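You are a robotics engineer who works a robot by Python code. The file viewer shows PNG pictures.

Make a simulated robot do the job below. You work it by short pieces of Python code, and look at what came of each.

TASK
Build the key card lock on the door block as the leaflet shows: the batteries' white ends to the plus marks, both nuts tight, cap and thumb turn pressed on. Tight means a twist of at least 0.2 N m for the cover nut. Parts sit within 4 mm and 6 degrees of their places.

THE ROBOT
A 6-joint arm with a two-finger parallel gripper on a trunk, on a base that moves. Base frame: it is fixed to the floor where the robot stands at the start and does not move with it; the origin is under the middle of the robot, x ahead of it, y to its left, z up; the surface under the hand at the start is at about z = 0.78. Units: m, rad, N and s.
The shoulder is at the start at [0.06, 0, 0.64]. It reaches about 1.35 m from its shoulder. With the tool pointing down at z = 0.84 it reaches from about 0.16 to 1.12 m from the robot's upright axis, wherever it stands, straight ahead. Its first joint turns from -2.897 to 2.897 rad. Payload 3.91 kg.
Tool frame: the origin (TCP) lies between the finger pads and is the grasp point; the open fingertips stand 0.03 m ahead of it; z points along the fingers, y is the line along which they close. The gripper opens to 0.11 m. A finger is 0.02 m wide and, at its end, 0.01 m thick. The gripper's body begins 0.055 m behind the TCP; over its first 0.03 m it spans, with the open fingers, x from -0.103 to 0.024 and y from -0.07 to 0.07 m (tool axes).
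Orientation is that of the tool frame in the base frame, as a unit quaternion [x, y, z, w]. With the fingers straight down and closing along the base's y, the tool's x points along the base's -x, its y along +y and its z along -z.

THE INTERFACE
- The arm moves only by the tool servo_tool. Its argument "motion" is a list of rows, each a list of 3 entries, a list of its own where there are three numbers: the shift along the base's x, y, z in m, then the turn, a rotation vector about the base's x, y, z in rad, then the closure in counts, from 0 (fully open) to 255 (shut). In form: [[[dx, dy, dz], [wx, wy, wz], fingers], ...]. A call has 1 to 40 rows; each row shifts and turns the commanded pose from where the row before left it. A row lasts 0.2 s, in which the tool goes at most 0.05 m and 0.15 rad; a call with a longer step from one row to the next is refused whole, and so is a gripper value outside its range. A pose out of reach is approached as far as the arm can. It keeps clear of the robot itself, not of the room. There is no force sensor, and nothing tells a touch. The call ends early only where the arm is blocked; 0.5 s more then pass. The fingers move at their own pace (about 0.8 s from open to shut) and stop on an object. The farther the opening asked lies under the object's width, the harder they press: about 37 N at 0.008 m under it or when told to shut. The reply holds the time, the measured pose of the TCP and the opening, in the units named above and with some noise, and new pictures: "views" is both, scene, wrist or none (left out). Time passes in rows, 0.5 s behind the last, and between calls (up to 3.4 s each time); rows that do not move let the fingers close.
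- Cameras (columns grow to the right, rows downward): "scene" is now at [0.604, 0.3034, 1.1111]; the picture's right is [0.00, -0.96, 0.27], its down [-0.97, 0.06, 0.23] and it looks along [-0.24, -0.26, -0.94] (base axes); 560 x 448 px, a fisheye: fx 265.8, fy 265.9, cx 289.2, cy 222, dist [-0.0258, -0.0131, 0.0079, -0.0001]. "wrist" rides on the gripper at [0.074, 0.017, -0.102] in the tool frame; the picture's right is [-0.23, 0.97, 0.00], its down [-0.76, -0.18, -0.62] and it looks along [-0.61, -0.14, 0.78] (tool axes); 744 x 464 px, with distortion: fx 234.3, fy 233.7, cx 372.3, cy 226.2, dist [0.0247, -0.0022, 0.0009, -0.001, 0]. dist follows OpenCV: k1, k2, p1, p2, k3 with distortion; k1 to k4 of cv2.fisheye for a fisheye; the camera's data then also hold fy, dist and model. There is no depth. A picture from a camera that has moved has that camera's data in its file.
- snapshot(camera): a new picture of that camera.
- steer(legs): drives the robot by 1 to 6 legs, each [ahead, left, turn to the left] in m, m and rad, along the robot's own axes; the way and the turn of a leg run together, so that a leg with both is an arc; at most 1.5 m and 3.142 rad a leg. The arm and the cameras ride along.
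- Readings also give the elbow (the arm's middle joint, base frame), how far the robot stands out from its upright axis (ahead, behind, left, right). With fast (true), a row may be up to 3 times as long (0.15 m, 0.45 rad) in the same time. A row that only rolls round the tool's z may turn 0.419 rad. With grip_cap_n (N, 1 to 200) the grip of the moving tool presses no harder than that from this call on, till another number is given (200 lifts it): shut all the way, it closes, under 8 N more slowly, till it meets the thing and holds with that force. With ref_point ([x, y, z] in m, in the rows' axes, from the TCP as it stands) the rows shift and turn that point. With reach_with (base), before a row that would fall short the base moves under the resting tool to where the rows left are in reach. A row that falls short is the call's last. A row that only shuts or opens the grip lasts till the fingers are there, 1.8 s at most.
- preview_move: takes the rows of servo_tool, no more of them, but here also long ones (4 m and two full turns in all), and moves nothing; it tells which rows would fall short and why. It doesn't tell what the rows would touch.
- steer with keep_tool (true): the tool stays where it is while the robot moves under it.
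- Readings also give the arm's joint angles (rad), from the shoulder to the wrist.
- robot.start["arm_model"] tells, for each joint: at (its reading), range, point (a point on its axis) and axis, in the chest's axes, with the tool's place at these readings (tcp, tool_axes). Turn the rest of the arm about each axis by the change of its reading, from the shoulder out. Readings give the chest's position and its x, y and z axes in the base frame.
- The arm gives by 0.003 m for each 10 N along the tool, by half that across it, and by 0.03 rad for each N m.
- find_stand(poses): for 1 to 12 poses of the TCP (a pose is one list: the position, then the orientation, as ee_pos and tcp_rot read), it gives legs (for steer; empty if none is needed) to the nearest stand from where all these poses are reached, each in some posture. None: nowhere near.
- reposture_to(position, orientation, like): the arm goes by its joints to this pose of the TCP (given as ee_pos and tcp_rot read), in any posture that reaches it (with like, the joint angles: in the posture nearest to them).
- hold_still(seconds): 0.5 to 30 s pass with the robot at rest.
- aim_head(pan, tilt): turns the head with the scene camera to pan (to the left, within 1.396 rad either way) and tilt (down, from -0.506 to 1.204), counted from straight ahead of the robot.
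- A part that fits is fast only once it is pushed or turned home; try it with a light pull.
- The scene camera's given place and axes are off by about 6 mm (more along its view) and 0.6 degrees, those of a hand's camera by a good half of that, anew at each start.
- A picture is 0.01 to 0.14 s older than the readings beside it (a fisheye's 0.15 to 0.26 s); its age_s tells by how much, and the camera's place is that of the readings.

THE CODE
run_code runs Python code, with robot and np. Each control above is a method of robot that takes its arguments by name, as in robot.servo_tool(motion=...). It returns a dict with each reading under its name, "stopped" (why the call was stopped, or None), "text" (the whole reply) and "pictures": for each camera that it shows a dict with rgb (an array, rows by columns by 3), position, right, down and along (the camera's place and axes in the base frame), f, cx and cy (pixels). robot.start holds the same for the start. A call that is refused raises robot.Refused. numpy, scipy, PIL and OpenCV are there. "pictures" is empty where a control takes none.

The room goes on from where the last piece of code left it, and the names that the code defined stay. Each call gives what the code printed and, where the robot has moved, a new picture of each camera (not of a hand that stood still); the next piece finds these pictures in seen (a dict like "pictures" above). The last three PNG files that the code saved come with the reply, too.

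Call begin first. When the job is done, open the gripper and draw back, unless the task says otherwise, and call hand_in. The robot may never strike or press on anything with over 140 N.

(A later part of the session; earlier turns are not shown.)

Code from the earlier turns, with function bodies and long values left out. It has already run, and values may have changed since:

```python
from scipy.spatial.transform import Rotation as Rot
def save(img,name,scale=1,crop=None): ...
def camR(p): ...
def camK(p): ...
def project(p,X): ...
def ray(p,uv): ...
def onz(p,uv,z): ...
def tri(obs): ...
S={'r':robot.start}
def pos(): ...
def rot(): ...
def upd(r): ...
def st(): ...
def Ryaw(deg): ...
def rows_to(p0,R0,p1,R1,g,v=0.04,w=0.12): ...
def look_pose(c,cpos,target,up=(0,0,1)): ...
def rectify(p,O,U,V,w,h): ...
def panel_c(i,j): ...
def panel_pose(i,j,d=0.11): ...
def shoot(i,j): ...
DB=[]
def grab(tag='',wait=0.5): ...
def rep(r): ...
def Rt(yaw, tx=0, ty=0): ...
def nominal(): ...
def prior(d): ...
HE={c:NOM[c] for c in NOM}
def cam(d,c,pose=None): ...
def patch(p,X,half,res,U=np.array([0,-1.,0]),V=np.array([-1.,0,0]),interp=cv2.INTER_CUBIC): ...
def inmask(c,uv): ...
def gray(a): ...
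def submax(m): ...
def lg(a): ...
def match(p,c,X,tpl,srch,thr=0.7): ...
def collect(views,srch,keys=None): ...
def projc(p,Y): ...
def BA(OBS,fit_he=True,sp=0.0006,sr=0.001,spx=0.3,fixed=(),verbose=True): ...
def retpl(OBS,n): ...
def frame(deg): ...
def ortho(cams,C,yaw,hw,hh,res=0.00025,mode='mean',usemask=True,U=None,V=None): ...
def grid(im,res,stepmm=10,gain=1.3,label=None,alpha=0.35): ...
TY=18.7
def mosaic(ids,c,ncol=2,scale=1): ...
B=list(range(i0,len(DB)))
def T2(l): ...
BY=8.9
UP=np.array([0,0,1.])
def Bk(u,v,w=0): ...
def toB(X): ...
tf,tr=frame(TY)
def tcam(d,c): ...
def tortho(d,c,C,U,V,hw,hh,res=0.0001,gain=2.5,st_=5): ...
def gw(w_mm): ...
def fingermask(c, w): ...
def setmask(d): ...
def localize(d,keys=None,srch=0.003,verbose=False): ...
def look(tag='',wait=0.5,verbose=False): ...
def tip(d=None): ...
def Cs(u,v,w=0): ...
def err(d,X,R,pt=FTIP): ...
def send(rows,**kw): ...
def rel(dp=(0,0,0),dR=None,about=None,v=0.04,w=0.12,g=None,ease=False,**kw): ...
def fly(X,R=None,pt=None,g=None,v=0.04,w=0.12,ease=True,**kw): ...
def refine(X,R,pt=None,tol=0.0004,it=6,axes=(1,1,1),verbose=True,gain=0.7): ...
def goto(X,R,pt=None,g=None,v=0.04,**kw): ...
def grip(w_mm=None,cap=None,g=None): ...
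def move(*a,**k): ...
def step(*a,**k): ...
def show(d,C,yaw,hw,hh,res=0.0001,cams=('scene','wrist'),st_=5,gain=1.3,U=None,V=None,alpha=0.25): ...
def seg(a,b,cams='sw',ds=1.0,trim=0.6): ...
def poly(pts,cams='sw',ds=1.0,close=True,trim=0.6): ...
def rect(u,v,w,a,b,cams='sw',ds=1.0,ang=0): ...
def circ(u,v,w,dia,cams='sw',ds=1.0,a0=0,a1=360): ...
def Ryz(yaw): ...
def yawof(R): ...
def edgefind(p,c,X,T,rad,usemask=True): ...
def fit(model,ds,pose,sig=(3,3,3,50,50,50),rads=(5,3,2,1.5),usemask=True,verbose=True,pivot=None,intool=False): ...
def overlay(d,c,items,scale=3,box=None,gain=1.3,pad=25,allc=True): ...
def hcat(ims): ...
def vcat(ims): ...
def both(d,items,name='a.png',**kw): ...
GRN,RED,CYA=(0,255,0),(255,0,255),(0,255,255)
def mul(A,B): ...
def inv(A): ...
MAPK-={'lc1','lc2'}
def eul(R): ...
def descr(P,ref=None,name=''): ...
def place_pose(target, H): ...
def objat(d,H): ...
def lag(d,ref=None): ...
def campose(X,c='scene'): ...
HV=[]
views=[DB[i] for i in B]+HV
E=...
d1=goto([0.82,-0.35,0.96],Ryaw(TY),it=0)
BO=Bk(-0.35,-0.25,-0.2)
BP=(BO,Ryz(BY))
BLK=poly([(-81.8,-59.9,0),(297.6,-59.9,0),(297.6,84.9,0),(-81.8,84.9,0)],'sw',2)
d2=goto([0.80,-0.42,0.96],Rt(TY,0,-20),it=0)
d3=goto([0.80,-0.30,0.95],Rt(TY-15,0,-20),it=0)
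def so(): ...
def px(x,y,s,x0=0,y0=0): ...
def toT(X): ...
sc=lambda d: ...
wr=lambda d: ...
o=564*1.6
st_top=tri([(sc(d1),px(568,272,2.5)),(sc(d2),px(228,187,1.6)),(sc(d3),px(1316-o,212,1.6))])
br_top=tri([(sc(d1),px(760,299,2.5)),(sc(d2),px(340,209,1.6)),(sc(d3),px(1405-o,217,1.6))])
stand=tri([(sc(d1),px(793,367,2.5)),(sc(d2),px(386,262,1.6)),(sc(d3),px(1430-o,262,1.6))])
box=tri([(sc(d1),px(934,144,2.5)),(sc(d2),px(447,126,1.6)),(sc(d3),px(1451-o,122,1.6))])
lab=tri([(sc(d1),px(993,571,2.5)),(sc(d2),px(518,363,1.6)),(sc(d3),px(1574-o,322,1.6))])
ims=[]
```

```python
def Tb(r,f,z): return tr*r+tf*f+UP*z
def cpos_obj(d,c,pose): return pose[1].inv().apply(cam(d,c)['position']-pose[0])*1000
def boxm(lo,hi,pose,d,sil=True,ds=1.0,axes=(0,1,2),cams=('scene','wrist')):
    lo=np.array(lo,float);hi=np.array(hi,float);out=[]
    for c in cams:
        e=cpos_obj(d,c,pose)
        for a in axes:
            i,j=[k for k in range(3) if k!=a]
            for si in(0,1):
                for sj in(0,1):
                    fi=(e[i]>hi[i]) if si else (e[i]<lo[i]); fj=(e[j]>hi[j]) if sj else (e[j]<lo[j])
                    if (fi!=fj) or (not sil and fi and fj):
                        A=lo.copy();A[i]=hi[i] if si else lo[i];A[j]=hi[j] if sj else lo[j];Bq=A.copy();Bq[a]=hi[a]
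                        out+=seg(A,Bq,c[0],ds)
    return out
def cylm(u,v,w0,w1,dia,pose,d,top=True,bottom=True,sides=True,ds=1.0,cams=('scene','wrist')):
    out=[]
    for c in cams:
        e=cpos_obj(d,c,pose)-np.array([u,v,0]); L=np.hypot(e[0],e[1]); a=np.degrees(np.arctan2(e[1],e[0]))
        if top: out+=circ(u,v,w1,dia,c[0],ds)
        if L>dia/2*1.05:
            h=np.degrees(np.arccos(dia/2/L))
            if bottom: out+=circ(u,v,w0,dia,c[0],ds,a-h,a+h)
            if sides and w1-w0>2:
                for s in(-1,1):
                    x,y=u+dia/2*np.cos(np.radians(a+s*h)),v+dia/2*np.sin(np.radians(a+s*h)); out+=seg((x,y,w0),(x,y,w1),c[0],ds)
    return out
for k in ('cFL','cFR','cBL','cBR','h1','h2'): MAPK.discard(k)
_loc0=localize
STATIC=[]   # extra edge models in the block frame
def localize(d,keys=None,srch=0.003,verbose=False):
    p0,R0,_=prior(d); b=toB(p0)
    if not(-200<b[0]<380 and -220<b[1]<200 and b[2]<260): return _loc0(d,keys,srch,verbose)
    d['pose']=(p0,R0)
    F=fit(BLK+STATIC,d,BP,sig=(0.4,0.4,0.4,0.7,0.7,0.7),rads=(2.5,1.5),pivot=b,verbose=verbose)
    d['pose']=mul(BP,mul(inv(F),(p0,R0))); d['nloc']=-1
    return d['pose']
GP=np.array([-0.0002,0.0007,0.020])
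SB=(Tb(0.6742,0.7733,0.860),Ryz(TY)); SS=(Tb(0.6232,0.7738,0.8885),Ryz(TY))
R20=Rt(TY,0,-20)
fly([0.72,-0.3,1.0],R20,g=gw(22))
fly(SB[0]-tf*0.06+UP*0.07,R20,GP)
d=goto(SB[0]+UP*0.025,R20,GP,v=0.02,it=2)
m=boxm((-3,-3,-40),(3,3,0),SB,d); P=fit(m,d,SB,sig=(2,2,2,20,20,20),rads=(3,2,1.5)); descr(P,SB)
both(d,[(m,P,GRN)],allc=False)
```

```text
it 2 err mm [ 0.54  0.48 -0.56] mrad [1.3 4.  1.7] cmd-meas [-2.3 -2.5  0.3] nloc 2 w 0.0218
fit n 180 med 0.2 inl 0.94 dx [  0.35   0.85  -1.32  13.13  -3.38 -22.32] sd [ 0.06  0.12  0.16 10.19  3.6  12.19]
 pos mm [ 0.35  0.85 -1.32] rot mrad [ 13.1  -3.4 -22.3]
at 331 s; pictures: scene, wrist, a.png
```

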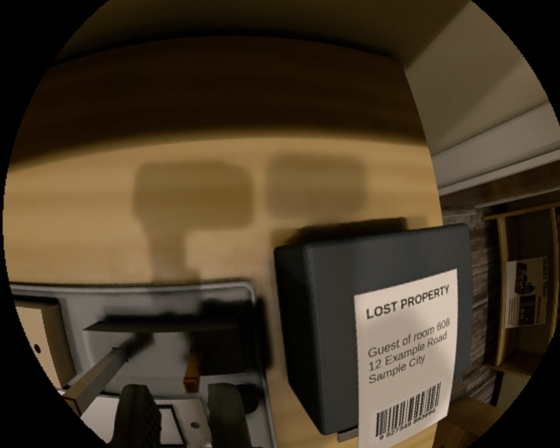

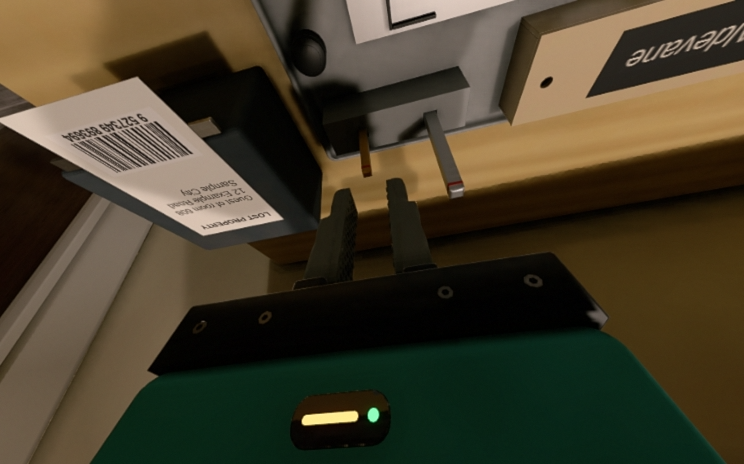

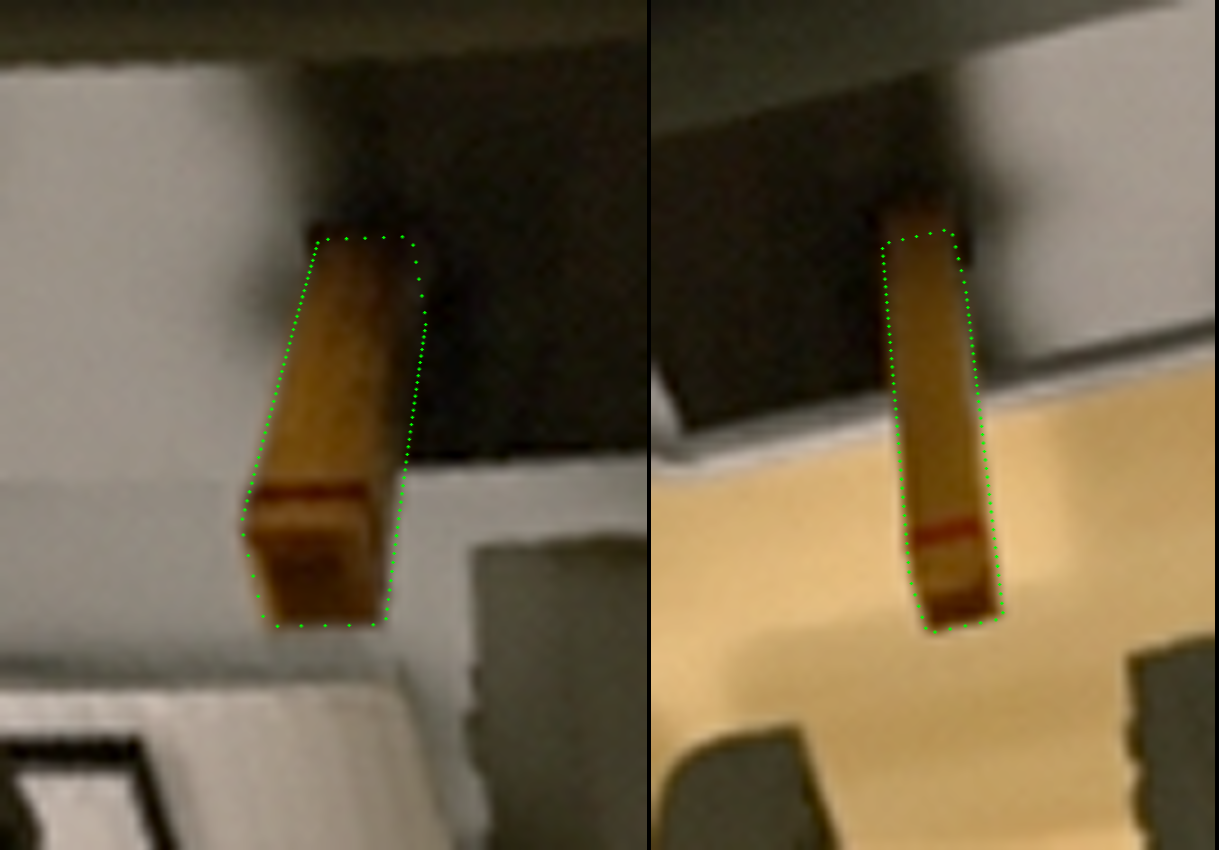

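```python
top=SB[0]+tr*0.0003+tf*0.0005-UP*0.0008
d=goto(top-UP*0.009,R20,GP,v=0.01,it=3)
print(grip(g=255)); d=look(); Hs=mul(inv(d['pose']),(top,Ryz(TY)))
rel([0,0,0.02],v=0.005); d=look(); print(lag(d))
rel([0,0,0.03],v=0.008); d=look(); print(lag(d),d['r']['grip_width'])
P=objat(d,Hs); both(d,[(boxm((-3,-3,-70),(3,3,0),P,d),P,GRN)],allc=False)
```

```text
it 3 err mm [ 0.74 -0.01  0.2 ] mrad [1.5 3.9 2.1] cmd-meas [-3.4 -2.4 -0.9] nloc 1 w 0.0218
0.0048
(array([ 0.6765, -2.6683, -0.9131]), array([ 3.4248, -3.9973, -1.9622]))
(array([ 1.5637, -2.0423,  1.0324]), array([ 3.676 , -3.7745, -1.8714])) 0.0048
at 342 s; pictures: scene, wrist, a.png
```

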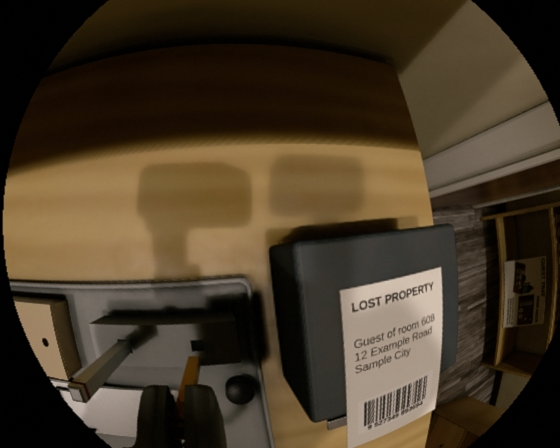

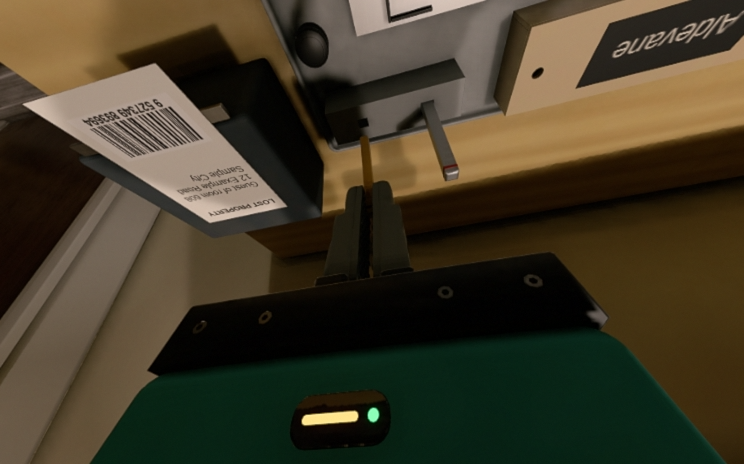

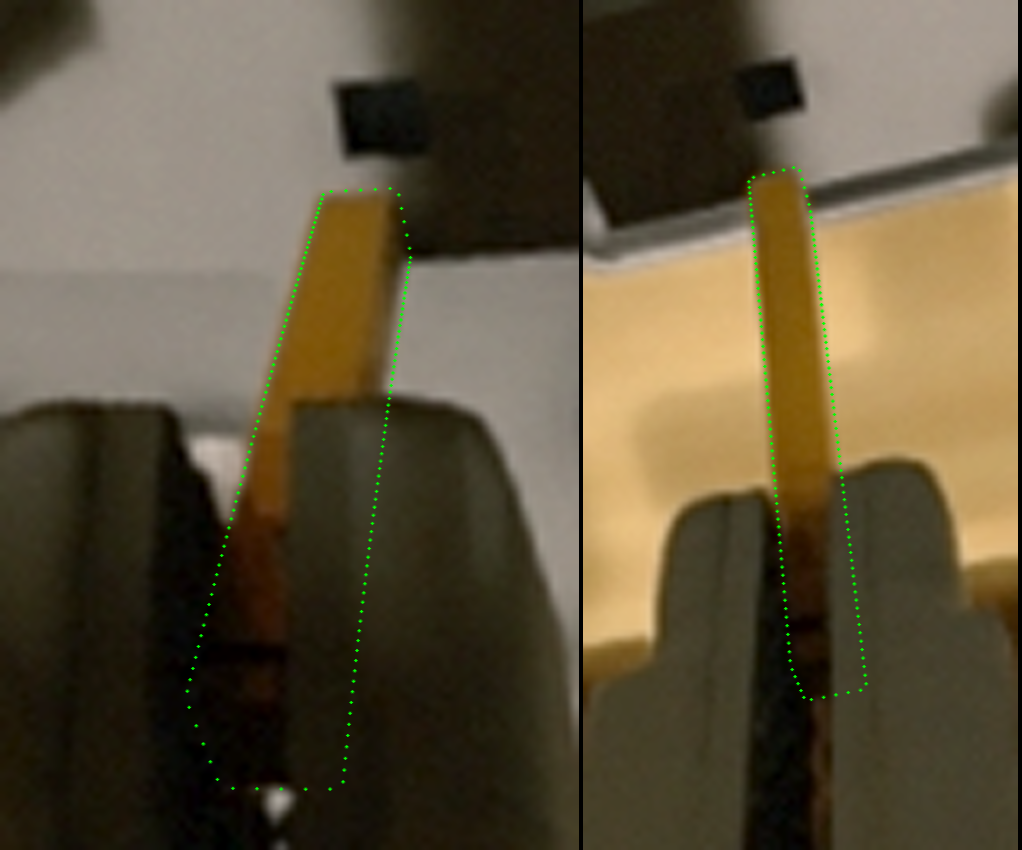

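```python
def T(u=0,v=0,w=0,rz=0): return (np.array([u,v,w],float)/1000,Rot.from_euler('z',rz,degrees=True))
Hs=mul(Hs,T(0,0,-69))   # origin at the lower tip
rel(-tf*0.08+UP*0.04,v=0.03,ease=True)
def carry(target,H,**kw):
    X,R,pt=place_pose(target,H); return fly(X,R,pt,**kw)
def put(target,H,**kw):
    X,R,pt=place_pose(target,H); return goto(X,R,pt,**kw)
def BT(u=0,v=0,w=0,rz=0): return mul(BP,T(u,v,w,rz))
carry((np.array([0.7,-0.1,0.97]),Ryz(TY)),Hs)
carry(BT(64.6,0,90),Hs)
d=put(BT(64.6,0,25),Hs,it=0); localize(d,verbose=True)
P=objat(d,Hs); m=boxm((-3,-3,0),(3,3,50),P,d); m=[a for a in m if not(np.ptp(a['P'][:,2])<1e-6 and a['P'][0,2]>0.01)]
P2=fit(m,d,P,sig=(1,1,1,10,10,5),rads=(3,2,1.5),pivot=(0,0,55)); descr(P2,P); descr(P2,BP)
both(d,[(m,P2,GRN),(circ(64,0,0,15.8)+rect(64.6,0,-15,7.5,7.5),BP,CYA)],allc=False)
```

```text
it 0 err mm [ 0.25 -0.11 -0.63] mrad [ 2.5  4.1 -1.1] cmd-meas [-0.6  0.3  0.6] nloc -1 w 0.0048
fit n 829 med 0.16 inl 0.96 dx [-0.4  -0.08 -0.08 -0.32 -1.17  0.7 ] sd [0.11 0.06 0.04 0.45 0.36 0.21]
fit n 142 med 0.1 inl 0.9 dx [ 0.62  1.62  0.12  7.33  4.58 -1.92] sd [0.18 0.37 0.75 8.19 3.77 4.85]
 pos mm [0.36 2.02 0.12] rot mrad [ 7.3  4.6 -1.9]
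 pos mm [65.11  2.25 24.48] rot mrad [ 3.7  7.7 -3.1]
at 356 s; pictures: scene, wrist, a.png
```

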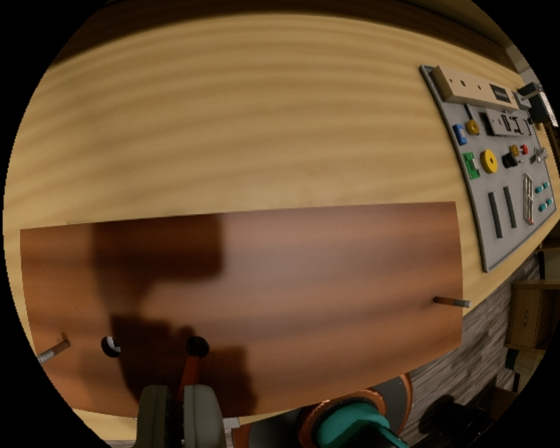

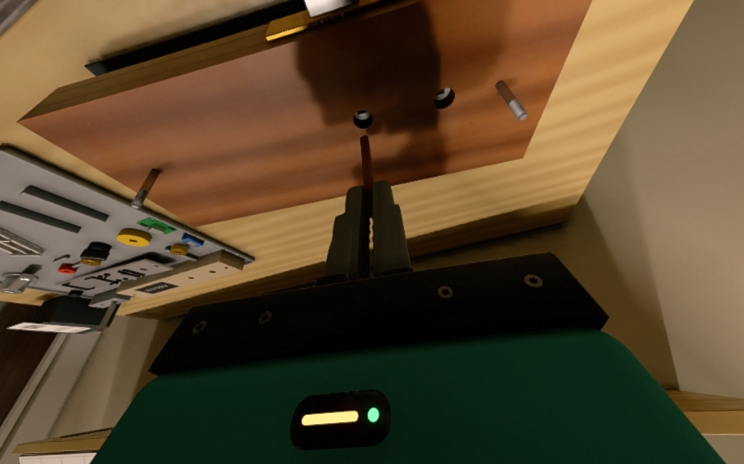

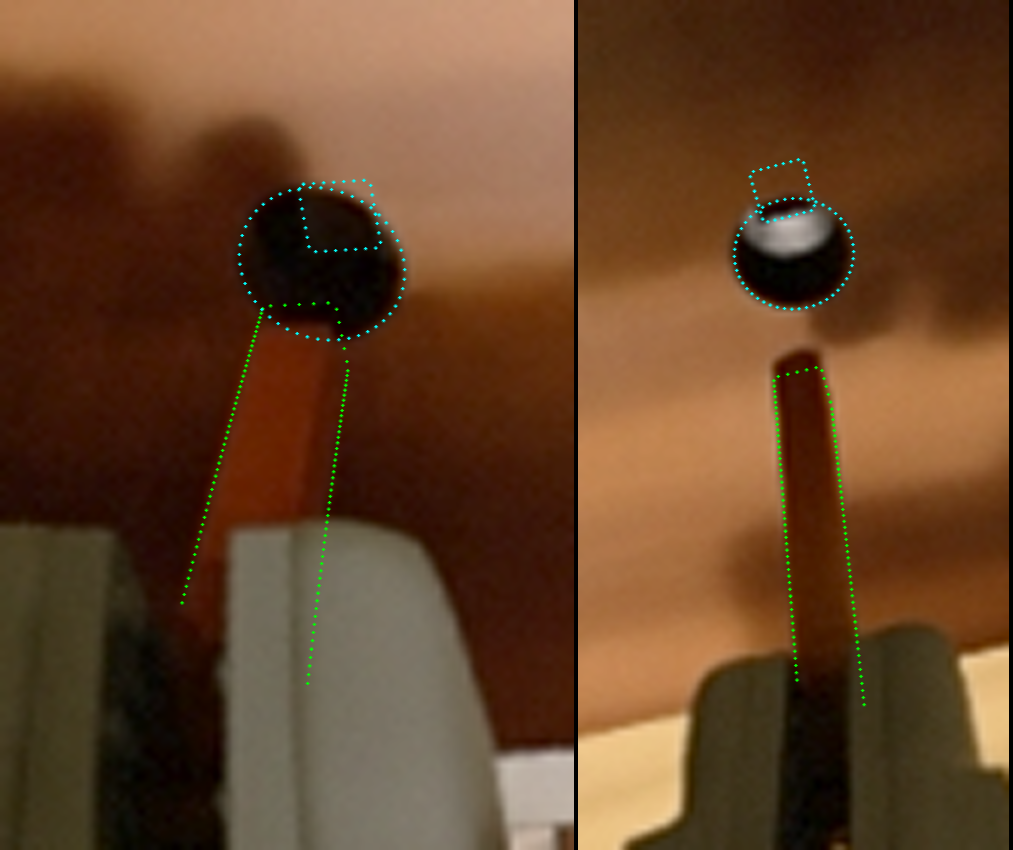

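```python
def spm(a,P,d,L=50):
    m=boxm((-a,-a,0),(a,a,L),P,d,axes=(2,),ds=2); m2=boxm((-a,-a,0),(a,a,L),P,d,axes=(0,1),ds=0.12)
    return m+[x for x in m2 if x['P'][0,2]<0.001]
dl=[x for x in DB if x['r']['grip_width']<0.006 and x['r']['ee_pos'][0]>0.9][-1]
m=spm(2.8,objat(d,Hs),d)
Hf=fit(m,[d,dl],Hs,sig=(0.5,0.5,1,10,10,5),rads=(2,1.5),pivot=(0,0,55),intool=True); descr(Hf,Hs)
save(hcat([overlay(x,c,[(m,objat(x,Hf),GRN)],scale=None,allc=False,pad=12) for x in (d,dl) for c in HE]),'a.png',0.9)
```

```text
fit n 393 med 0.21 inl 0.83 dx [ 0.32  0.43 -0.99 -9.47  5.51  2.38] sd [0.14 0.35 0.07 6.49 2.88 4.75]
 pos mm [ 0.02 -0.09 -0.99] rot mrad [-9.5  5.5  2.4]
at 356 s; pictures: a.png
```

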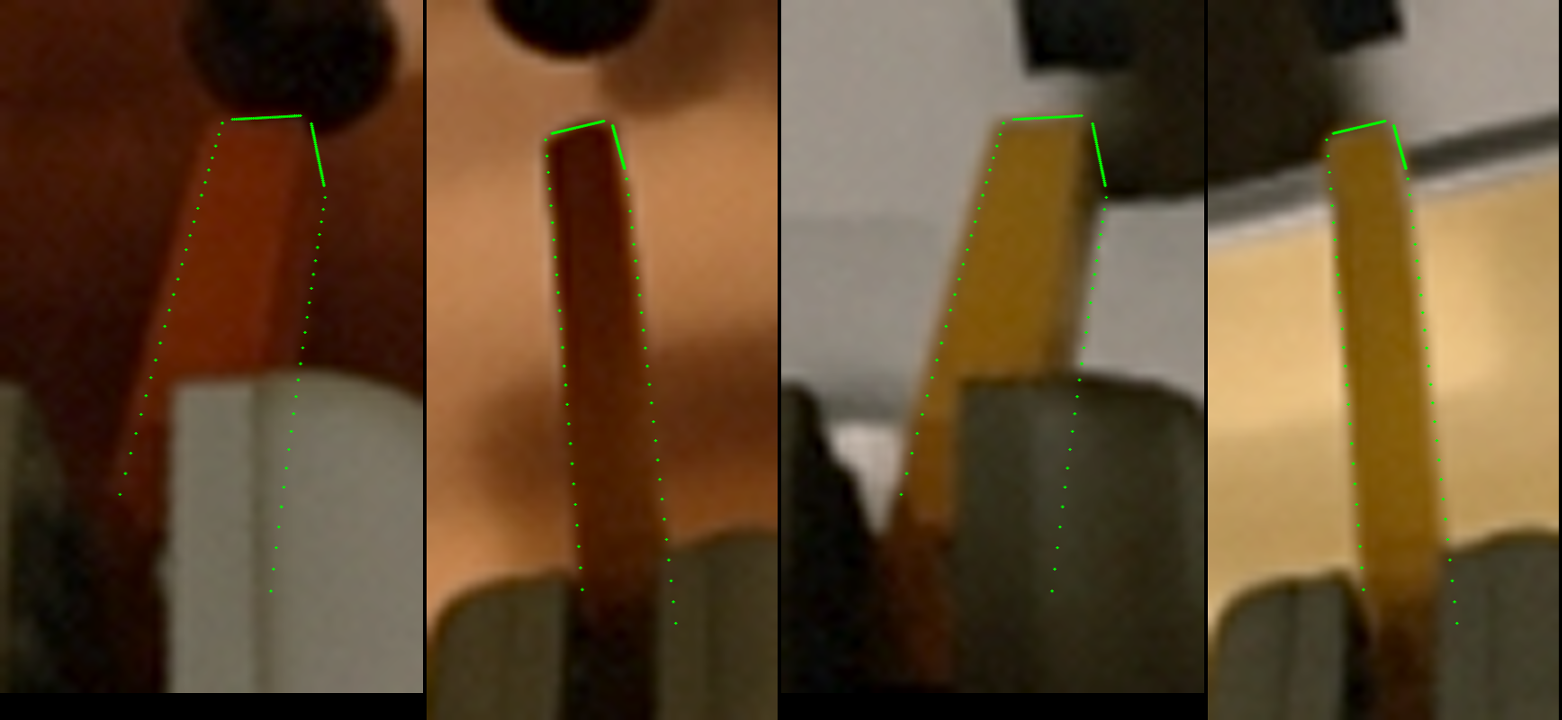

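```python
Hs=mul(Hs,T(-0.2,0,-1))
def state(d,H,name=''):
    Q=mul(inv(BP),objat(d,H)); l=lag(d); print(name,'obj',(Q[0]*1000).round(2),'rot',eul(Q[1]),'lag',l[0].round(1),l[1].round(1),'w',d['r']['grip_width']); return Q[0]*1000,l[0]
def lower(H,steps,maxlag=1.8,v=0.002):
    l0=lag(S['d'])[0]
    for s in steps:
        rel([0,0,-s/1000],v=v); d=look(); q,l=state(d,H)
        if l0[2]-l[2]>maxlag: print('resisted'); break
    return d
d=put(BT(64.7,0,-12),Hs,v=0.01,tol=0.0003,it=8); state(d,Hs)
d=lower(Hs,[3,3,3,4,4,2,2,2])
both(d,[(spm(2.8,objat(d,Hs),d,70),objat(d,Hs),GRN),(circ(64,0,0,15.8),BP,CYA)],allc=False)
```

```text
it 8 err mm [-0.59 -0.08 -0.69] mrad [ 2.7  4.6 -1.1] cmd-meas [-0.6 -0.2  0.1] nloc -1 w 0.0048
 obj [ 64.69  -0.6  -12.69] rot [-4.1  3.3 -1.1] lag [ 0.2 -0.5  0.1] [ 4.1 -3.3  1.1] w 0.0048
 obj [ 65.04  -0.45 -15.42] rot [-4.1  2.8 -2.5] lag [-0.1 -0.6 -0.1] [ 4.1 -2.8  2.5] w 0.0048
 obj [ 65.43  -0.32 -18.98] rot [-3.7  4.8 -2.5] lag [-0.6 -0.7  0.4] [ 3.7 -4.8  2.5] w 0.0048
 obj [ 65.34  -0.29 -21.58] rot [-4.2  2.8 -2.9] lag [-0.4 -0.8  0. ] [ 4.2 -2.8  2.9] w 0.0048
 obj [ 65.38   0.57 -25.31] rot [-4.9  3.  -2.7] lag [-0.5 -1.7 -0.3] [ 4.9 -3.   2.7] w 0.0048
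 obj [ 64.09  -0.33 -29.32] rot [-4.5  3.1 -2.5] lag [ 0.8 -0.8 -0.2] [ 4.5 -3.1  2.5] w 0.0048
 obj [ 64.51   0.38 -30.28] rot [-3.4  5.5 -2.8] lag [ 0.3 -1.4 -1.3] [ 3.4 -5.5  2.8] w 0.0048
 obj [ 64.69   0.34 -30.31] rot [-1.1  7.3 -2.7] lag [-0.  -1.3 -3.3] [ 1.1 -7.3  2.7] w 0.0048
resisted
at 374 s; pictures: scene, wrist, a.png
```

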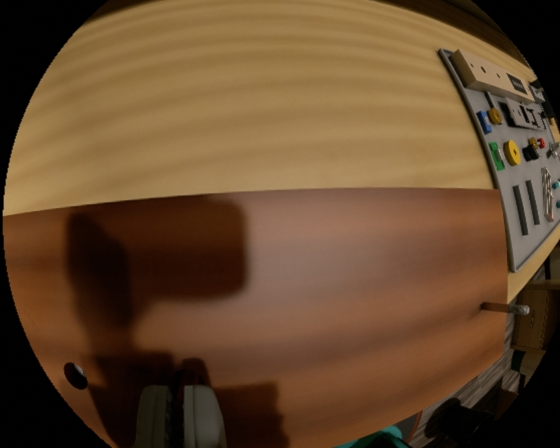

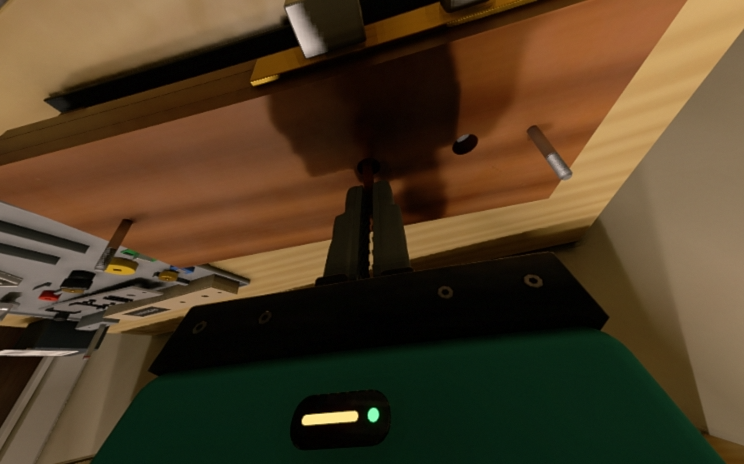

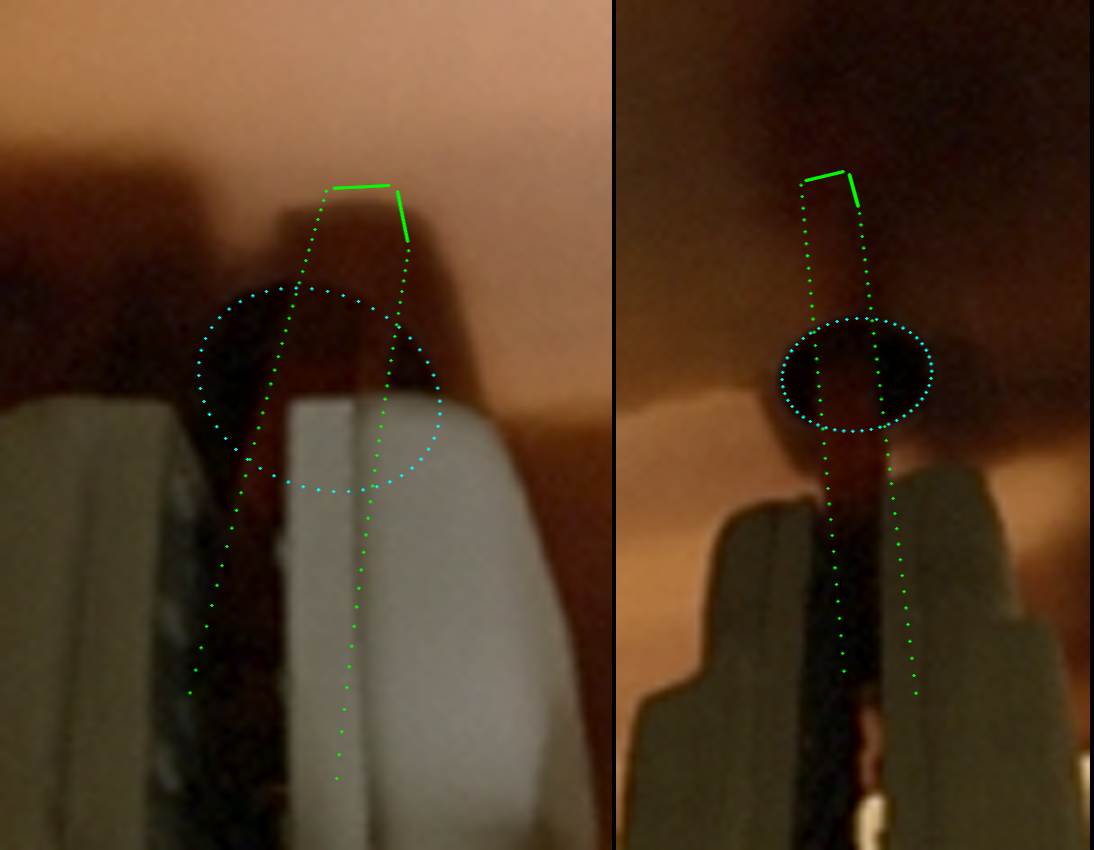

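```python
for s in (-2,2,2,2,2):
    rel([0,0,s/1000],v=0.002); d=look(); state(d,Hs)
```

```text
obj [ 64.81   0.45 -30.38] rot [-4.3  9.  -2.8] lag [-0.2 -1.5 -5.2] [ 4.3 -9.   2.8] w 0.0048
 obj [ 64.88   0.49 -30.33] rot [-1.1  4.6 -2.9] lag [-0.1 -1.4 -3.2] [ 1.1 -4.6  2.9] w 0.0048
 obj [ 64.76   0.46 -30.3 ] rot [-1.8  1.9 -2.7] lag [ 0.2 -1.4 -1.3] [ 1.8 -1.9  2.7] w 0.0048
 obj [ 64.04   0.28 -29.6 ] rot [-5.1  2.7 -2.8] lag [ 0.9 -1.4  0. ] [ 5.1 -2.7  2.8] w 0.0048
 obj [ 64.44   0.19 -26.89] rot [-5.1  2.9 -2.7] lag [ 0.5 -1.3 -0.7] [ 5.1 -2.9  2.7] w 0.0048
at 379 s; pictures: scene, wrist
```

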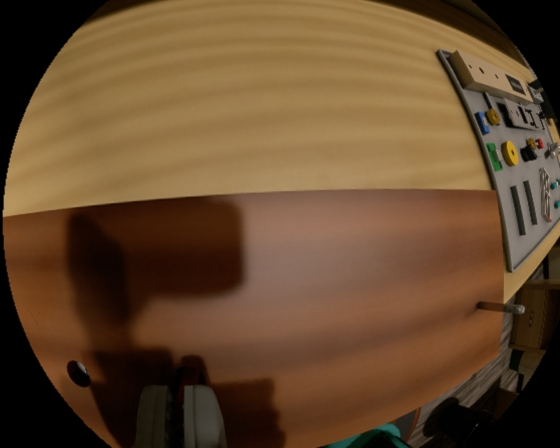

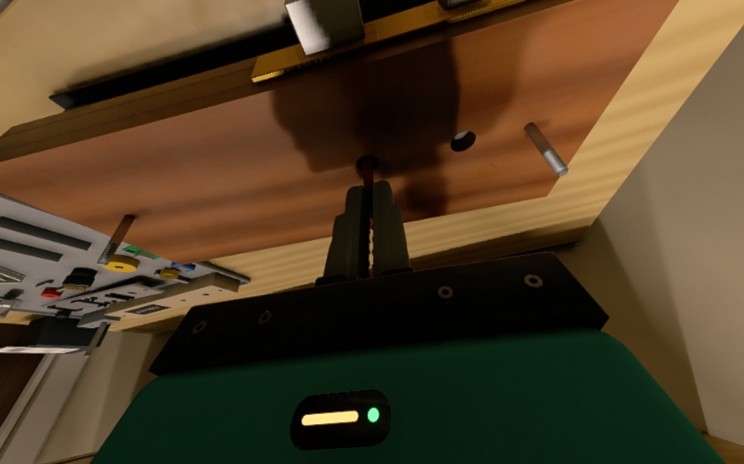

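```python
rel([0,0,-0.0033],v=0.002); d=look(); state(d,Hs)
print(grip(20)); rel([0,0,0.04],v=0.01); d=look()
def standm(a,L,P,d,w0=32):
    m=boxm((-a,-a,w0),(a,a,L),P,d,axes=(2,),ds=1); m2=boxm((-a,-a,w0),(a,a,L),P,d,axes=(0,1),ds=0.2)
    return m+[x for x in m2 if x['P'][0,2]>(L-1)/1000]
P=BT(64.7,0.2,-30.3); m=standm(2.9,70,P,d); PB=fit(m,d,P,sig=(0.5,0.5,0.5,30,30,30),rads=(4,2,1.5)); descr(PB,BP); descr(mul(PB,T(0,0,70)),BP,'top')
both(d,[(m,PB,GRN)],allc=False)
```

```text
obj [ 65.53   0.78 -30.13] rot [-4.6  3.7 -1.1] lag [-0.7 -1.9 -0.7] [ 4.6 -3.7  1.1] w 0.0048
0.02
fit n 220 med 0.43 inl 0.72 dx [ 0.54  0.54  0.2   0.51 -2.47 21.03] sd [ 0.26  0.45  0.09  6.66  3.94 18.65]
 pos mm [ 65.24   0.74 -30.1 ] rot mrad [ 0.5 -2.5 21. ]
top pos mm [65.07  0.71 39.9 ] rot mrad [ 0.5 -2.5 21. ]
at 383 s; pictures: scene, wrist, a.png
```

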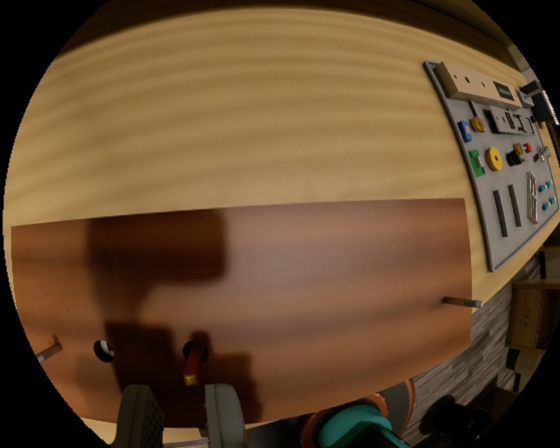

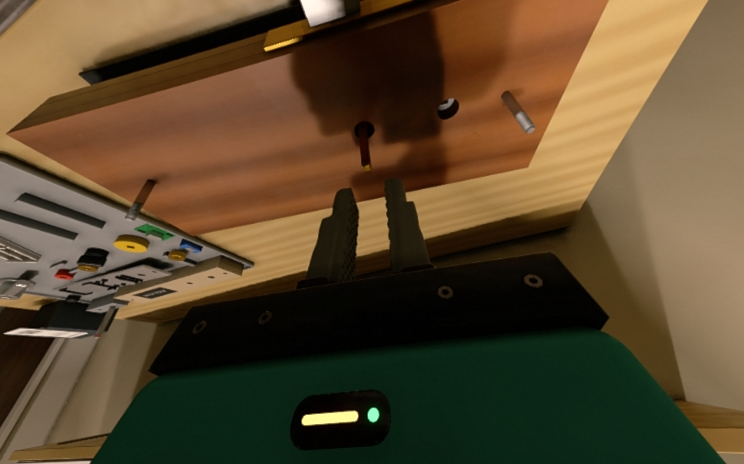

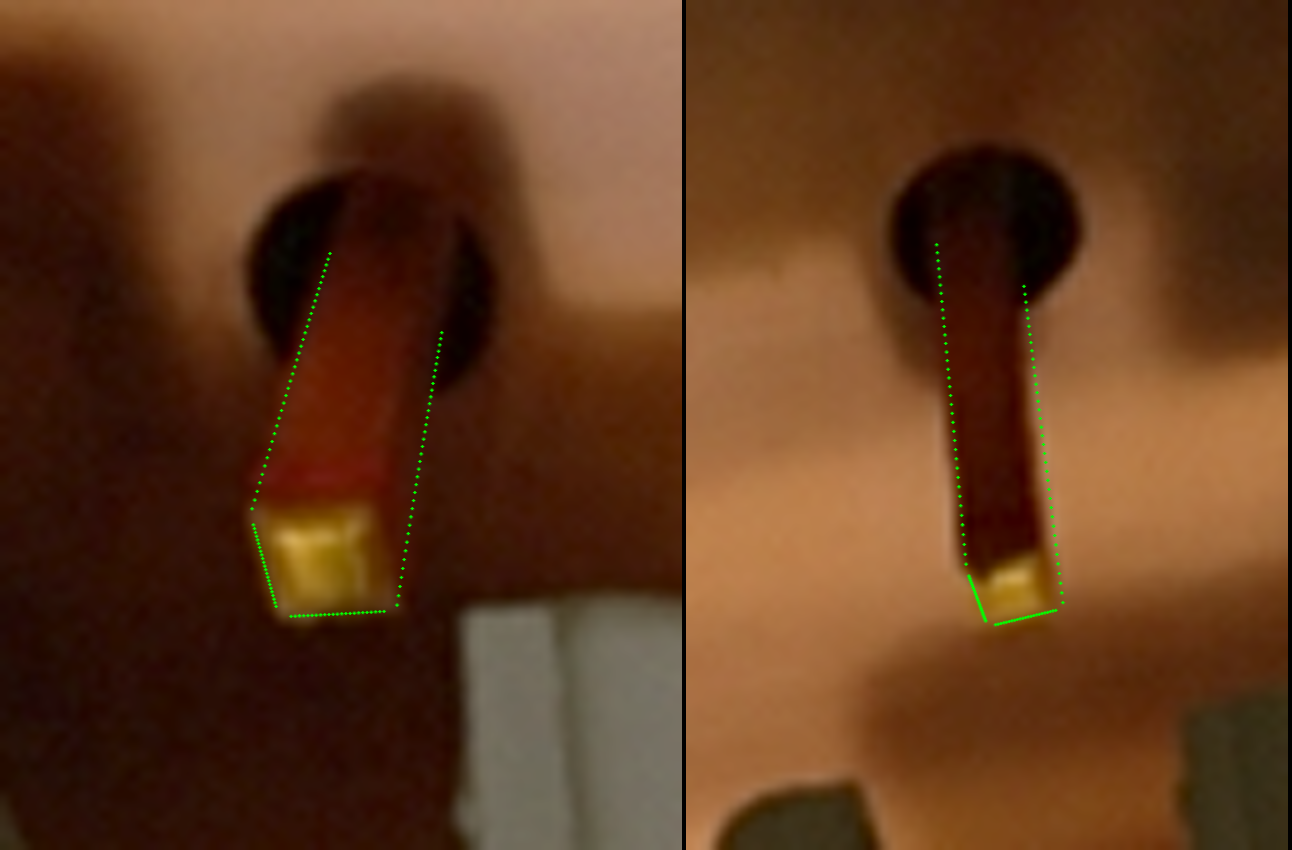

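```python
rel([0,0,0.06],v=0.03,ease=True)
fly([0.72,-0.25,1.0],R20,g=gw(24))
fly(SS[0]-tf*0.06+UP*0.05,R20,GP)
d=goto(SS[0]+UP*0.022,R20,GP,v=0.02,it=2)
P=mul(SS,T(0,0,-98)); m=standm(3.9,98,P,d,w0=32); P=fit(m,d,P,sig=(2,2,2,5,5,20),rads=(3,2,1.5)); descr(mul(P,T(0,0,98)),SS)
both(d,[(m,P,GRN)],allc=False); PS=P
```

```text
it 2 err mm [ 0.16 -0.11 -0.46] mrad [9.  1.4 1.2] cmd-meas [-0.6 -1.9 -0.8] nloc 3 w 0.0238
fit n 385 med 0.26 inl 0.98 dx [ 0.41  1.68  0.42 16.38 -4.48  5.82] sd [0.14 0.34 0.07 3.63 1.58 8.36]
 pos mm [-0.02  0.07  0.41] rot mrad [16.4 -4.5  5.8]
at 399 s; pictures: scene, wrist, a.png
```

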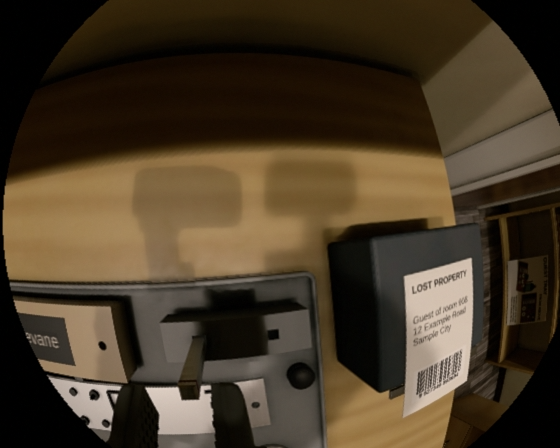

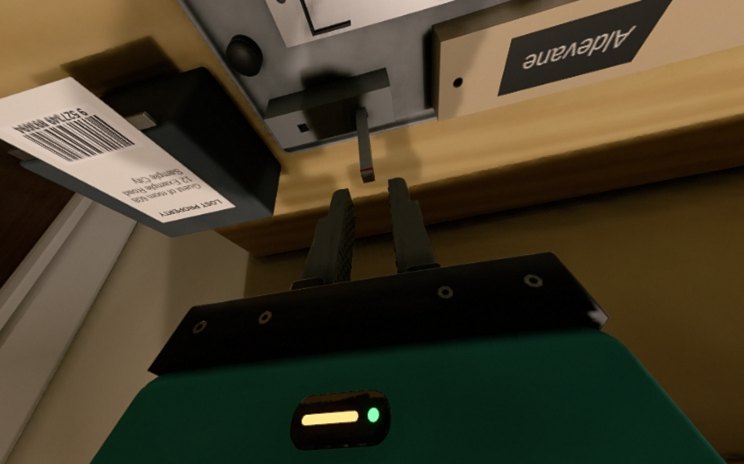

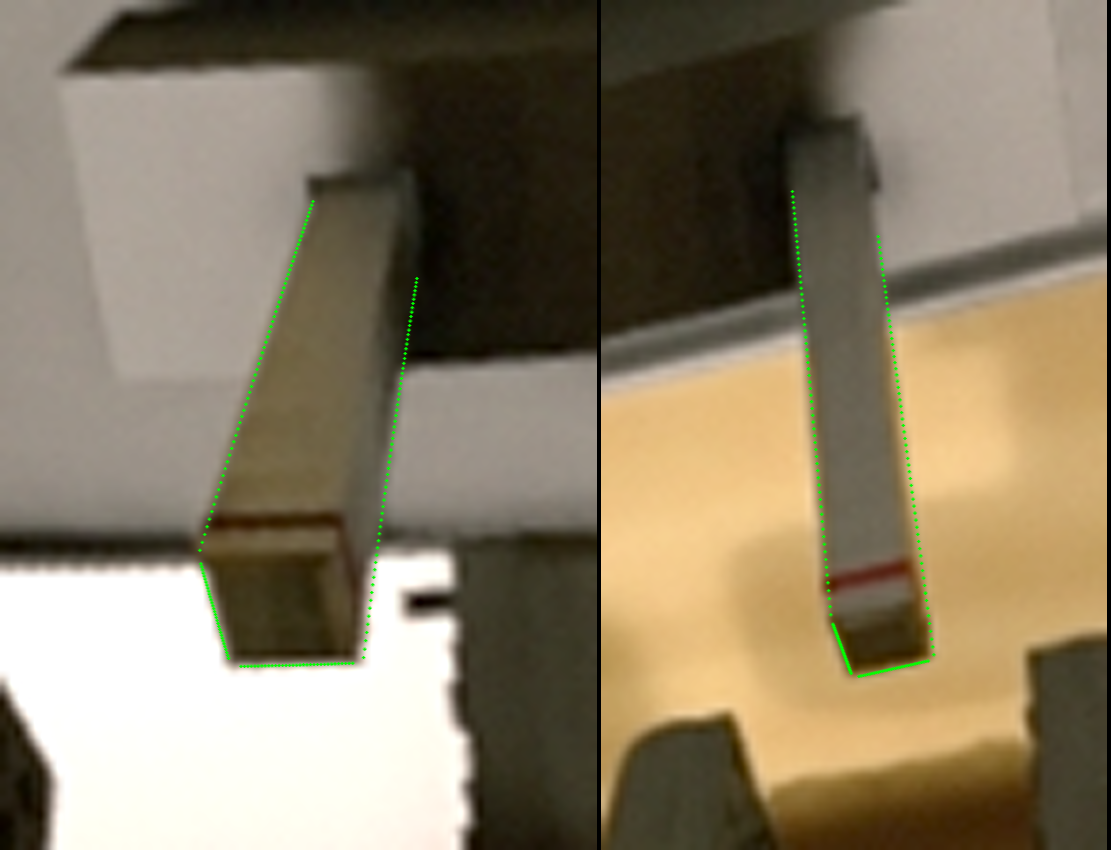

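```python
top=SS[0]+UP*0.0003
d=goto(top-UP*0.011,R20,GP,v=0.01,it=3)
print(grip(g=255)); d=look(); Hs=mul(mul(inv(d['pose']),(top,Ryz(TY))),T(0,0,-99))
rel([0,0,0.02],v=0.005); d=look(); print(lag(d))
rel([0,0,0.019],v=0.008); d=look(); print(lag(d),d['r']['grip_width'])
P=objat(d,Hs); both(d,[(boxm((-4,-4,0),(4,4,99),P,d),P,GRN)],allc=False)
```

```text
it 3 err mm [ 0.53 -0.15  0.48] mrad [9.2 1.7 1.4] cmd-meas [-1.5 -2.2 -2.4] nloc 3 w 0.0238
0.0069
(array([ 2.4036, -1.0981, -1.4373]), array([ 0.8708, -0.1598, -1.4931]))
(array([ 1.9788, -0.9901, -1.3971]), array([ 0.7427, -1.1812, -1.5451])) 0.0069
at 410 s; pictures: scene, wrist, a.png
```

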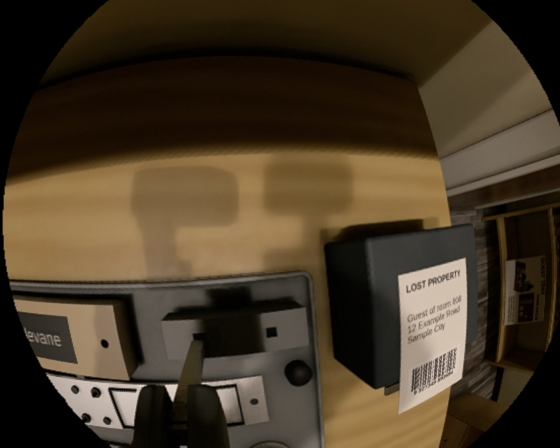

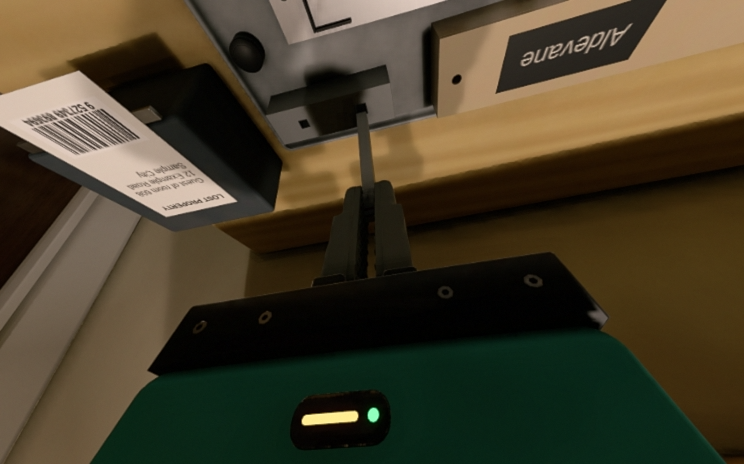

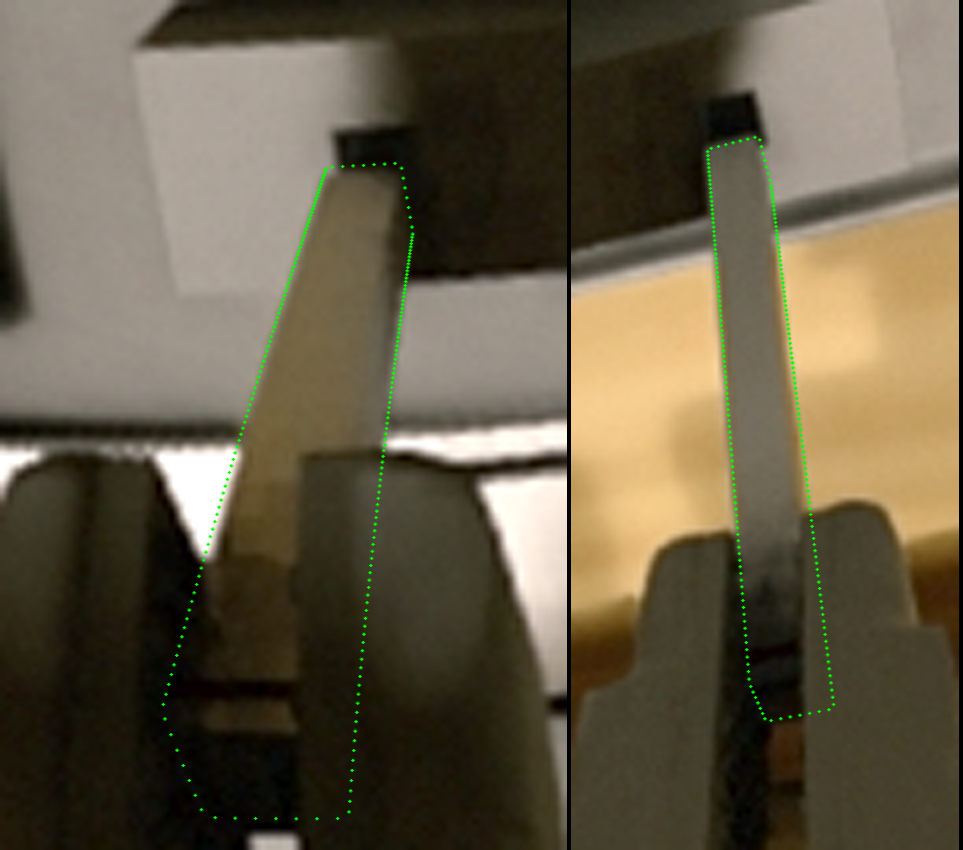

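```python
dl=d
rel(-tf*0.03+UP*0.01,v=0.01); rel(-tf*0.06+UP*0.04,v=0.03,ease=True)
carry((np.array([0.7,-0.1,0.97]),Ryz(TY)),Hs); dm=look()
carry(BT(0.5,0,90),Hs)
d=put(BT(0.5,0,25),Hs,it=0)
m=spm(3.9,objat(d,Hs),d,75)
Hf=fit(m,[d,dl,dm],Hs,sig=(0.5,0.5,1,10,10,5),rads=(2,1.5),pivot=(0,0,85),intool=True); descr(Hf,Hs)
save(hcat([overlay(x,c,[(m,objat(x,Hf),GRN)],scale=None,allc=False,pad=12) for x in (d,dm) for c in HE]),'a.png',0.9)
```

```text
it 0 err mm [0.92 2.24 1.81] mrad [ 6.1  5.1 -2.6] cmd-meas [-1.5 -1.6 -1.8] nloc -1 w 0.0069
fit n 1044 med 0.23 inl 0.87 dx [  0.74   1.38   0.14 -24.27  12.29   1.57] sd [0.09 0.23 0.06 2.78 1.23 4.04]
 pos mm [-0.3  -0.69  0.17] rot mrad [-24.3  12.3   1.6]
at 426 s; pictures: scene, wrist, a.png
```

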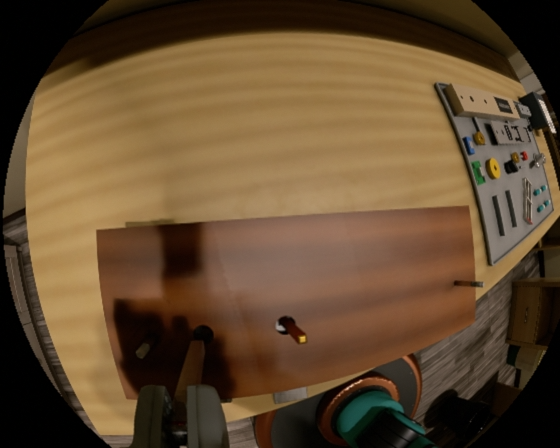

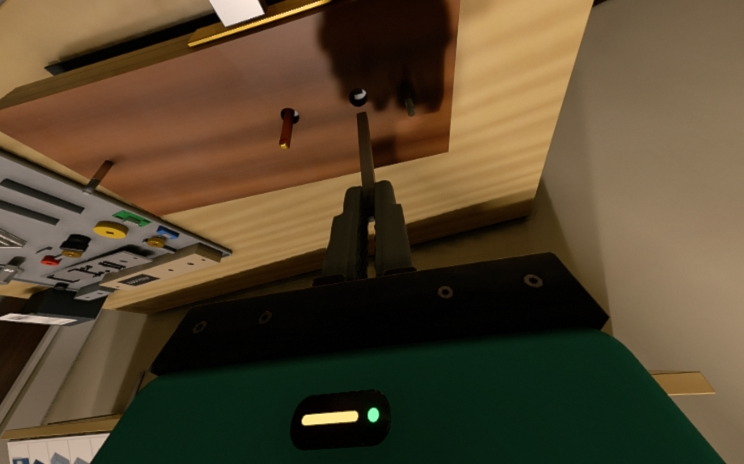

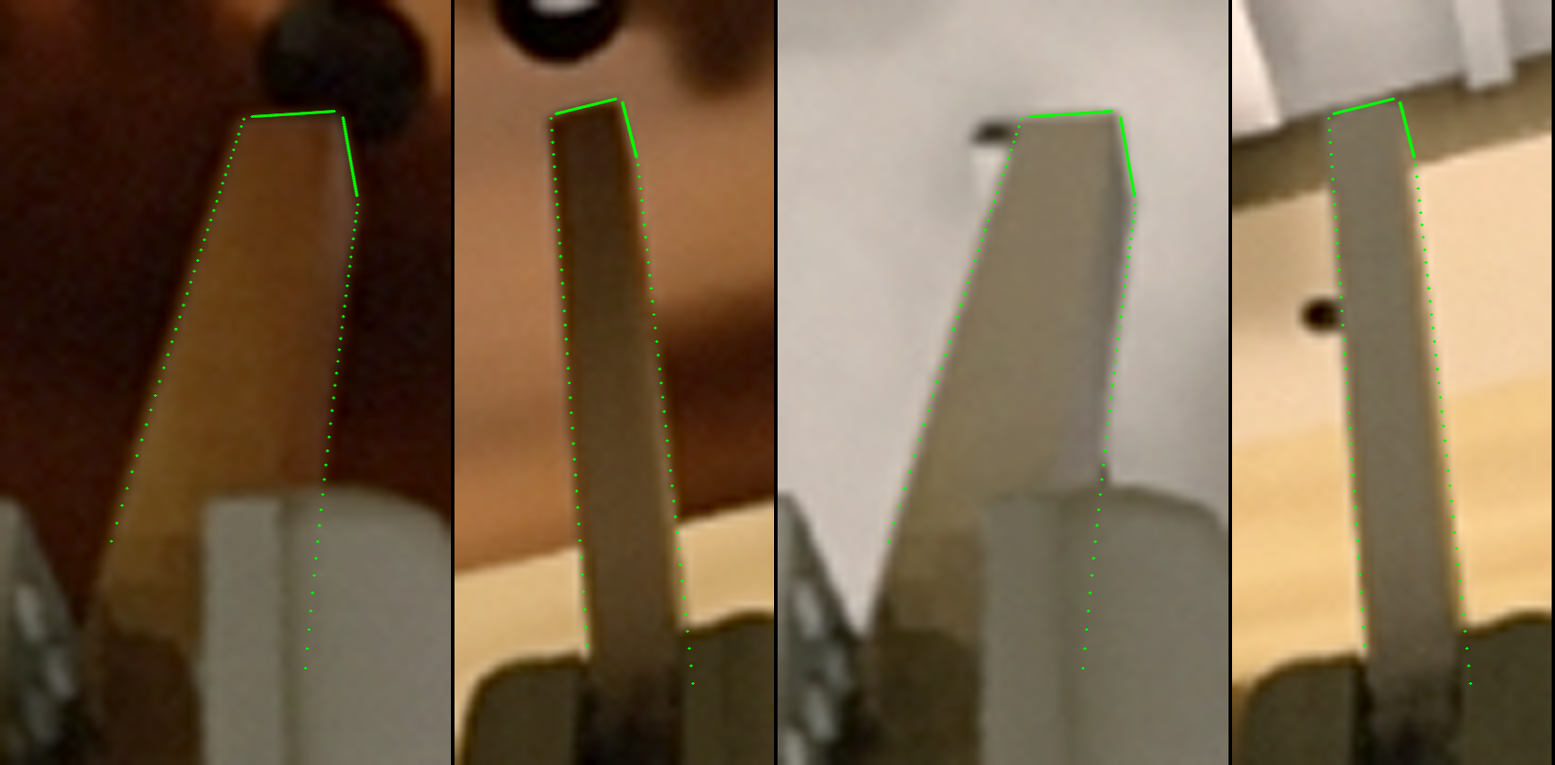

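```python
Hs=(Hf[0],Hs[1])
d=put(BT(0.5,-0.1,-12),Hs,v=0.01,tol=0.0003,it=8); localize(d,verbose=True); state(d,Hs)
d=lower(Hs,[3,3,3,4,4,2,2,2])
```

```text
it 8 err mm [-0.67 -0.46  0.12] mrad [ 6.2  5.3 -2.3] cmd-meas [-0.8 -0.3 -0.7] nloc -1 w 0.0069
fit n 906 med 0.21 inl 0.95 dx [-0.53 -1.    0.52  0.04 -1.37  0.53] sd [0.08 0.06 0.06 0.44 0.32 0.22]
 obj [  0.85  -0.84 -11.88] rot [-4.3  6.9 -2.3] lag [ 0.4 -0.7 -0.7] [ 4.3 -6.9  2.3] w 0.0069
 obj [  0.1   -1.05 -14.26] rot [-2.4  7.2 -2.5] lag [ 1.1 -0.4 -1.3] [ 2.4 -7.2  2.5] w 0.0069
 obj [  0.28  -0.64 -17.02] rot [-1.4  6.2 -2.7] lag [ 1.  -0.7 -1.5] [ 1.4 -6.2  2.7] w 0.0069
 obj [  0.62  -1.16 -21.13] rot [-2.4  6.8 -2.6] lag [ 0.6 -0.2 -0.4] [ 2.4 -6.8  2.6] w 0.0069
 obj [ -0.04  -1.17 -25.31] rot [-4.5  6.6 -2.8] lag [ 1.3 -0.4 -0.2] [ 4.5 -6.6  2.8] w 0.0069
 obj [  0.42  -1.13 -29.66] rot [-4.7  6.6 -3. ] lag [ 0.8 -0.5  0.1] [ 4.7 -6.6  3. ] w 0.0069
 obj [  0.5   -1.15 -30.  ] rot [-3.7  7.2 -2.8] lag [ 0.7 -0.4 -1.6] [ 3.7 -7.2  2.8] w 0.0069
 obj [  0.53  -1.07 -30.03] rot [-5.9  9.2 -2.7] lag [ 0.5 -0.6 -3.5] [ 5.9 -9.2  2.7] w 0.0069
resisted
at 445 s; pictures: scene, wrist
```

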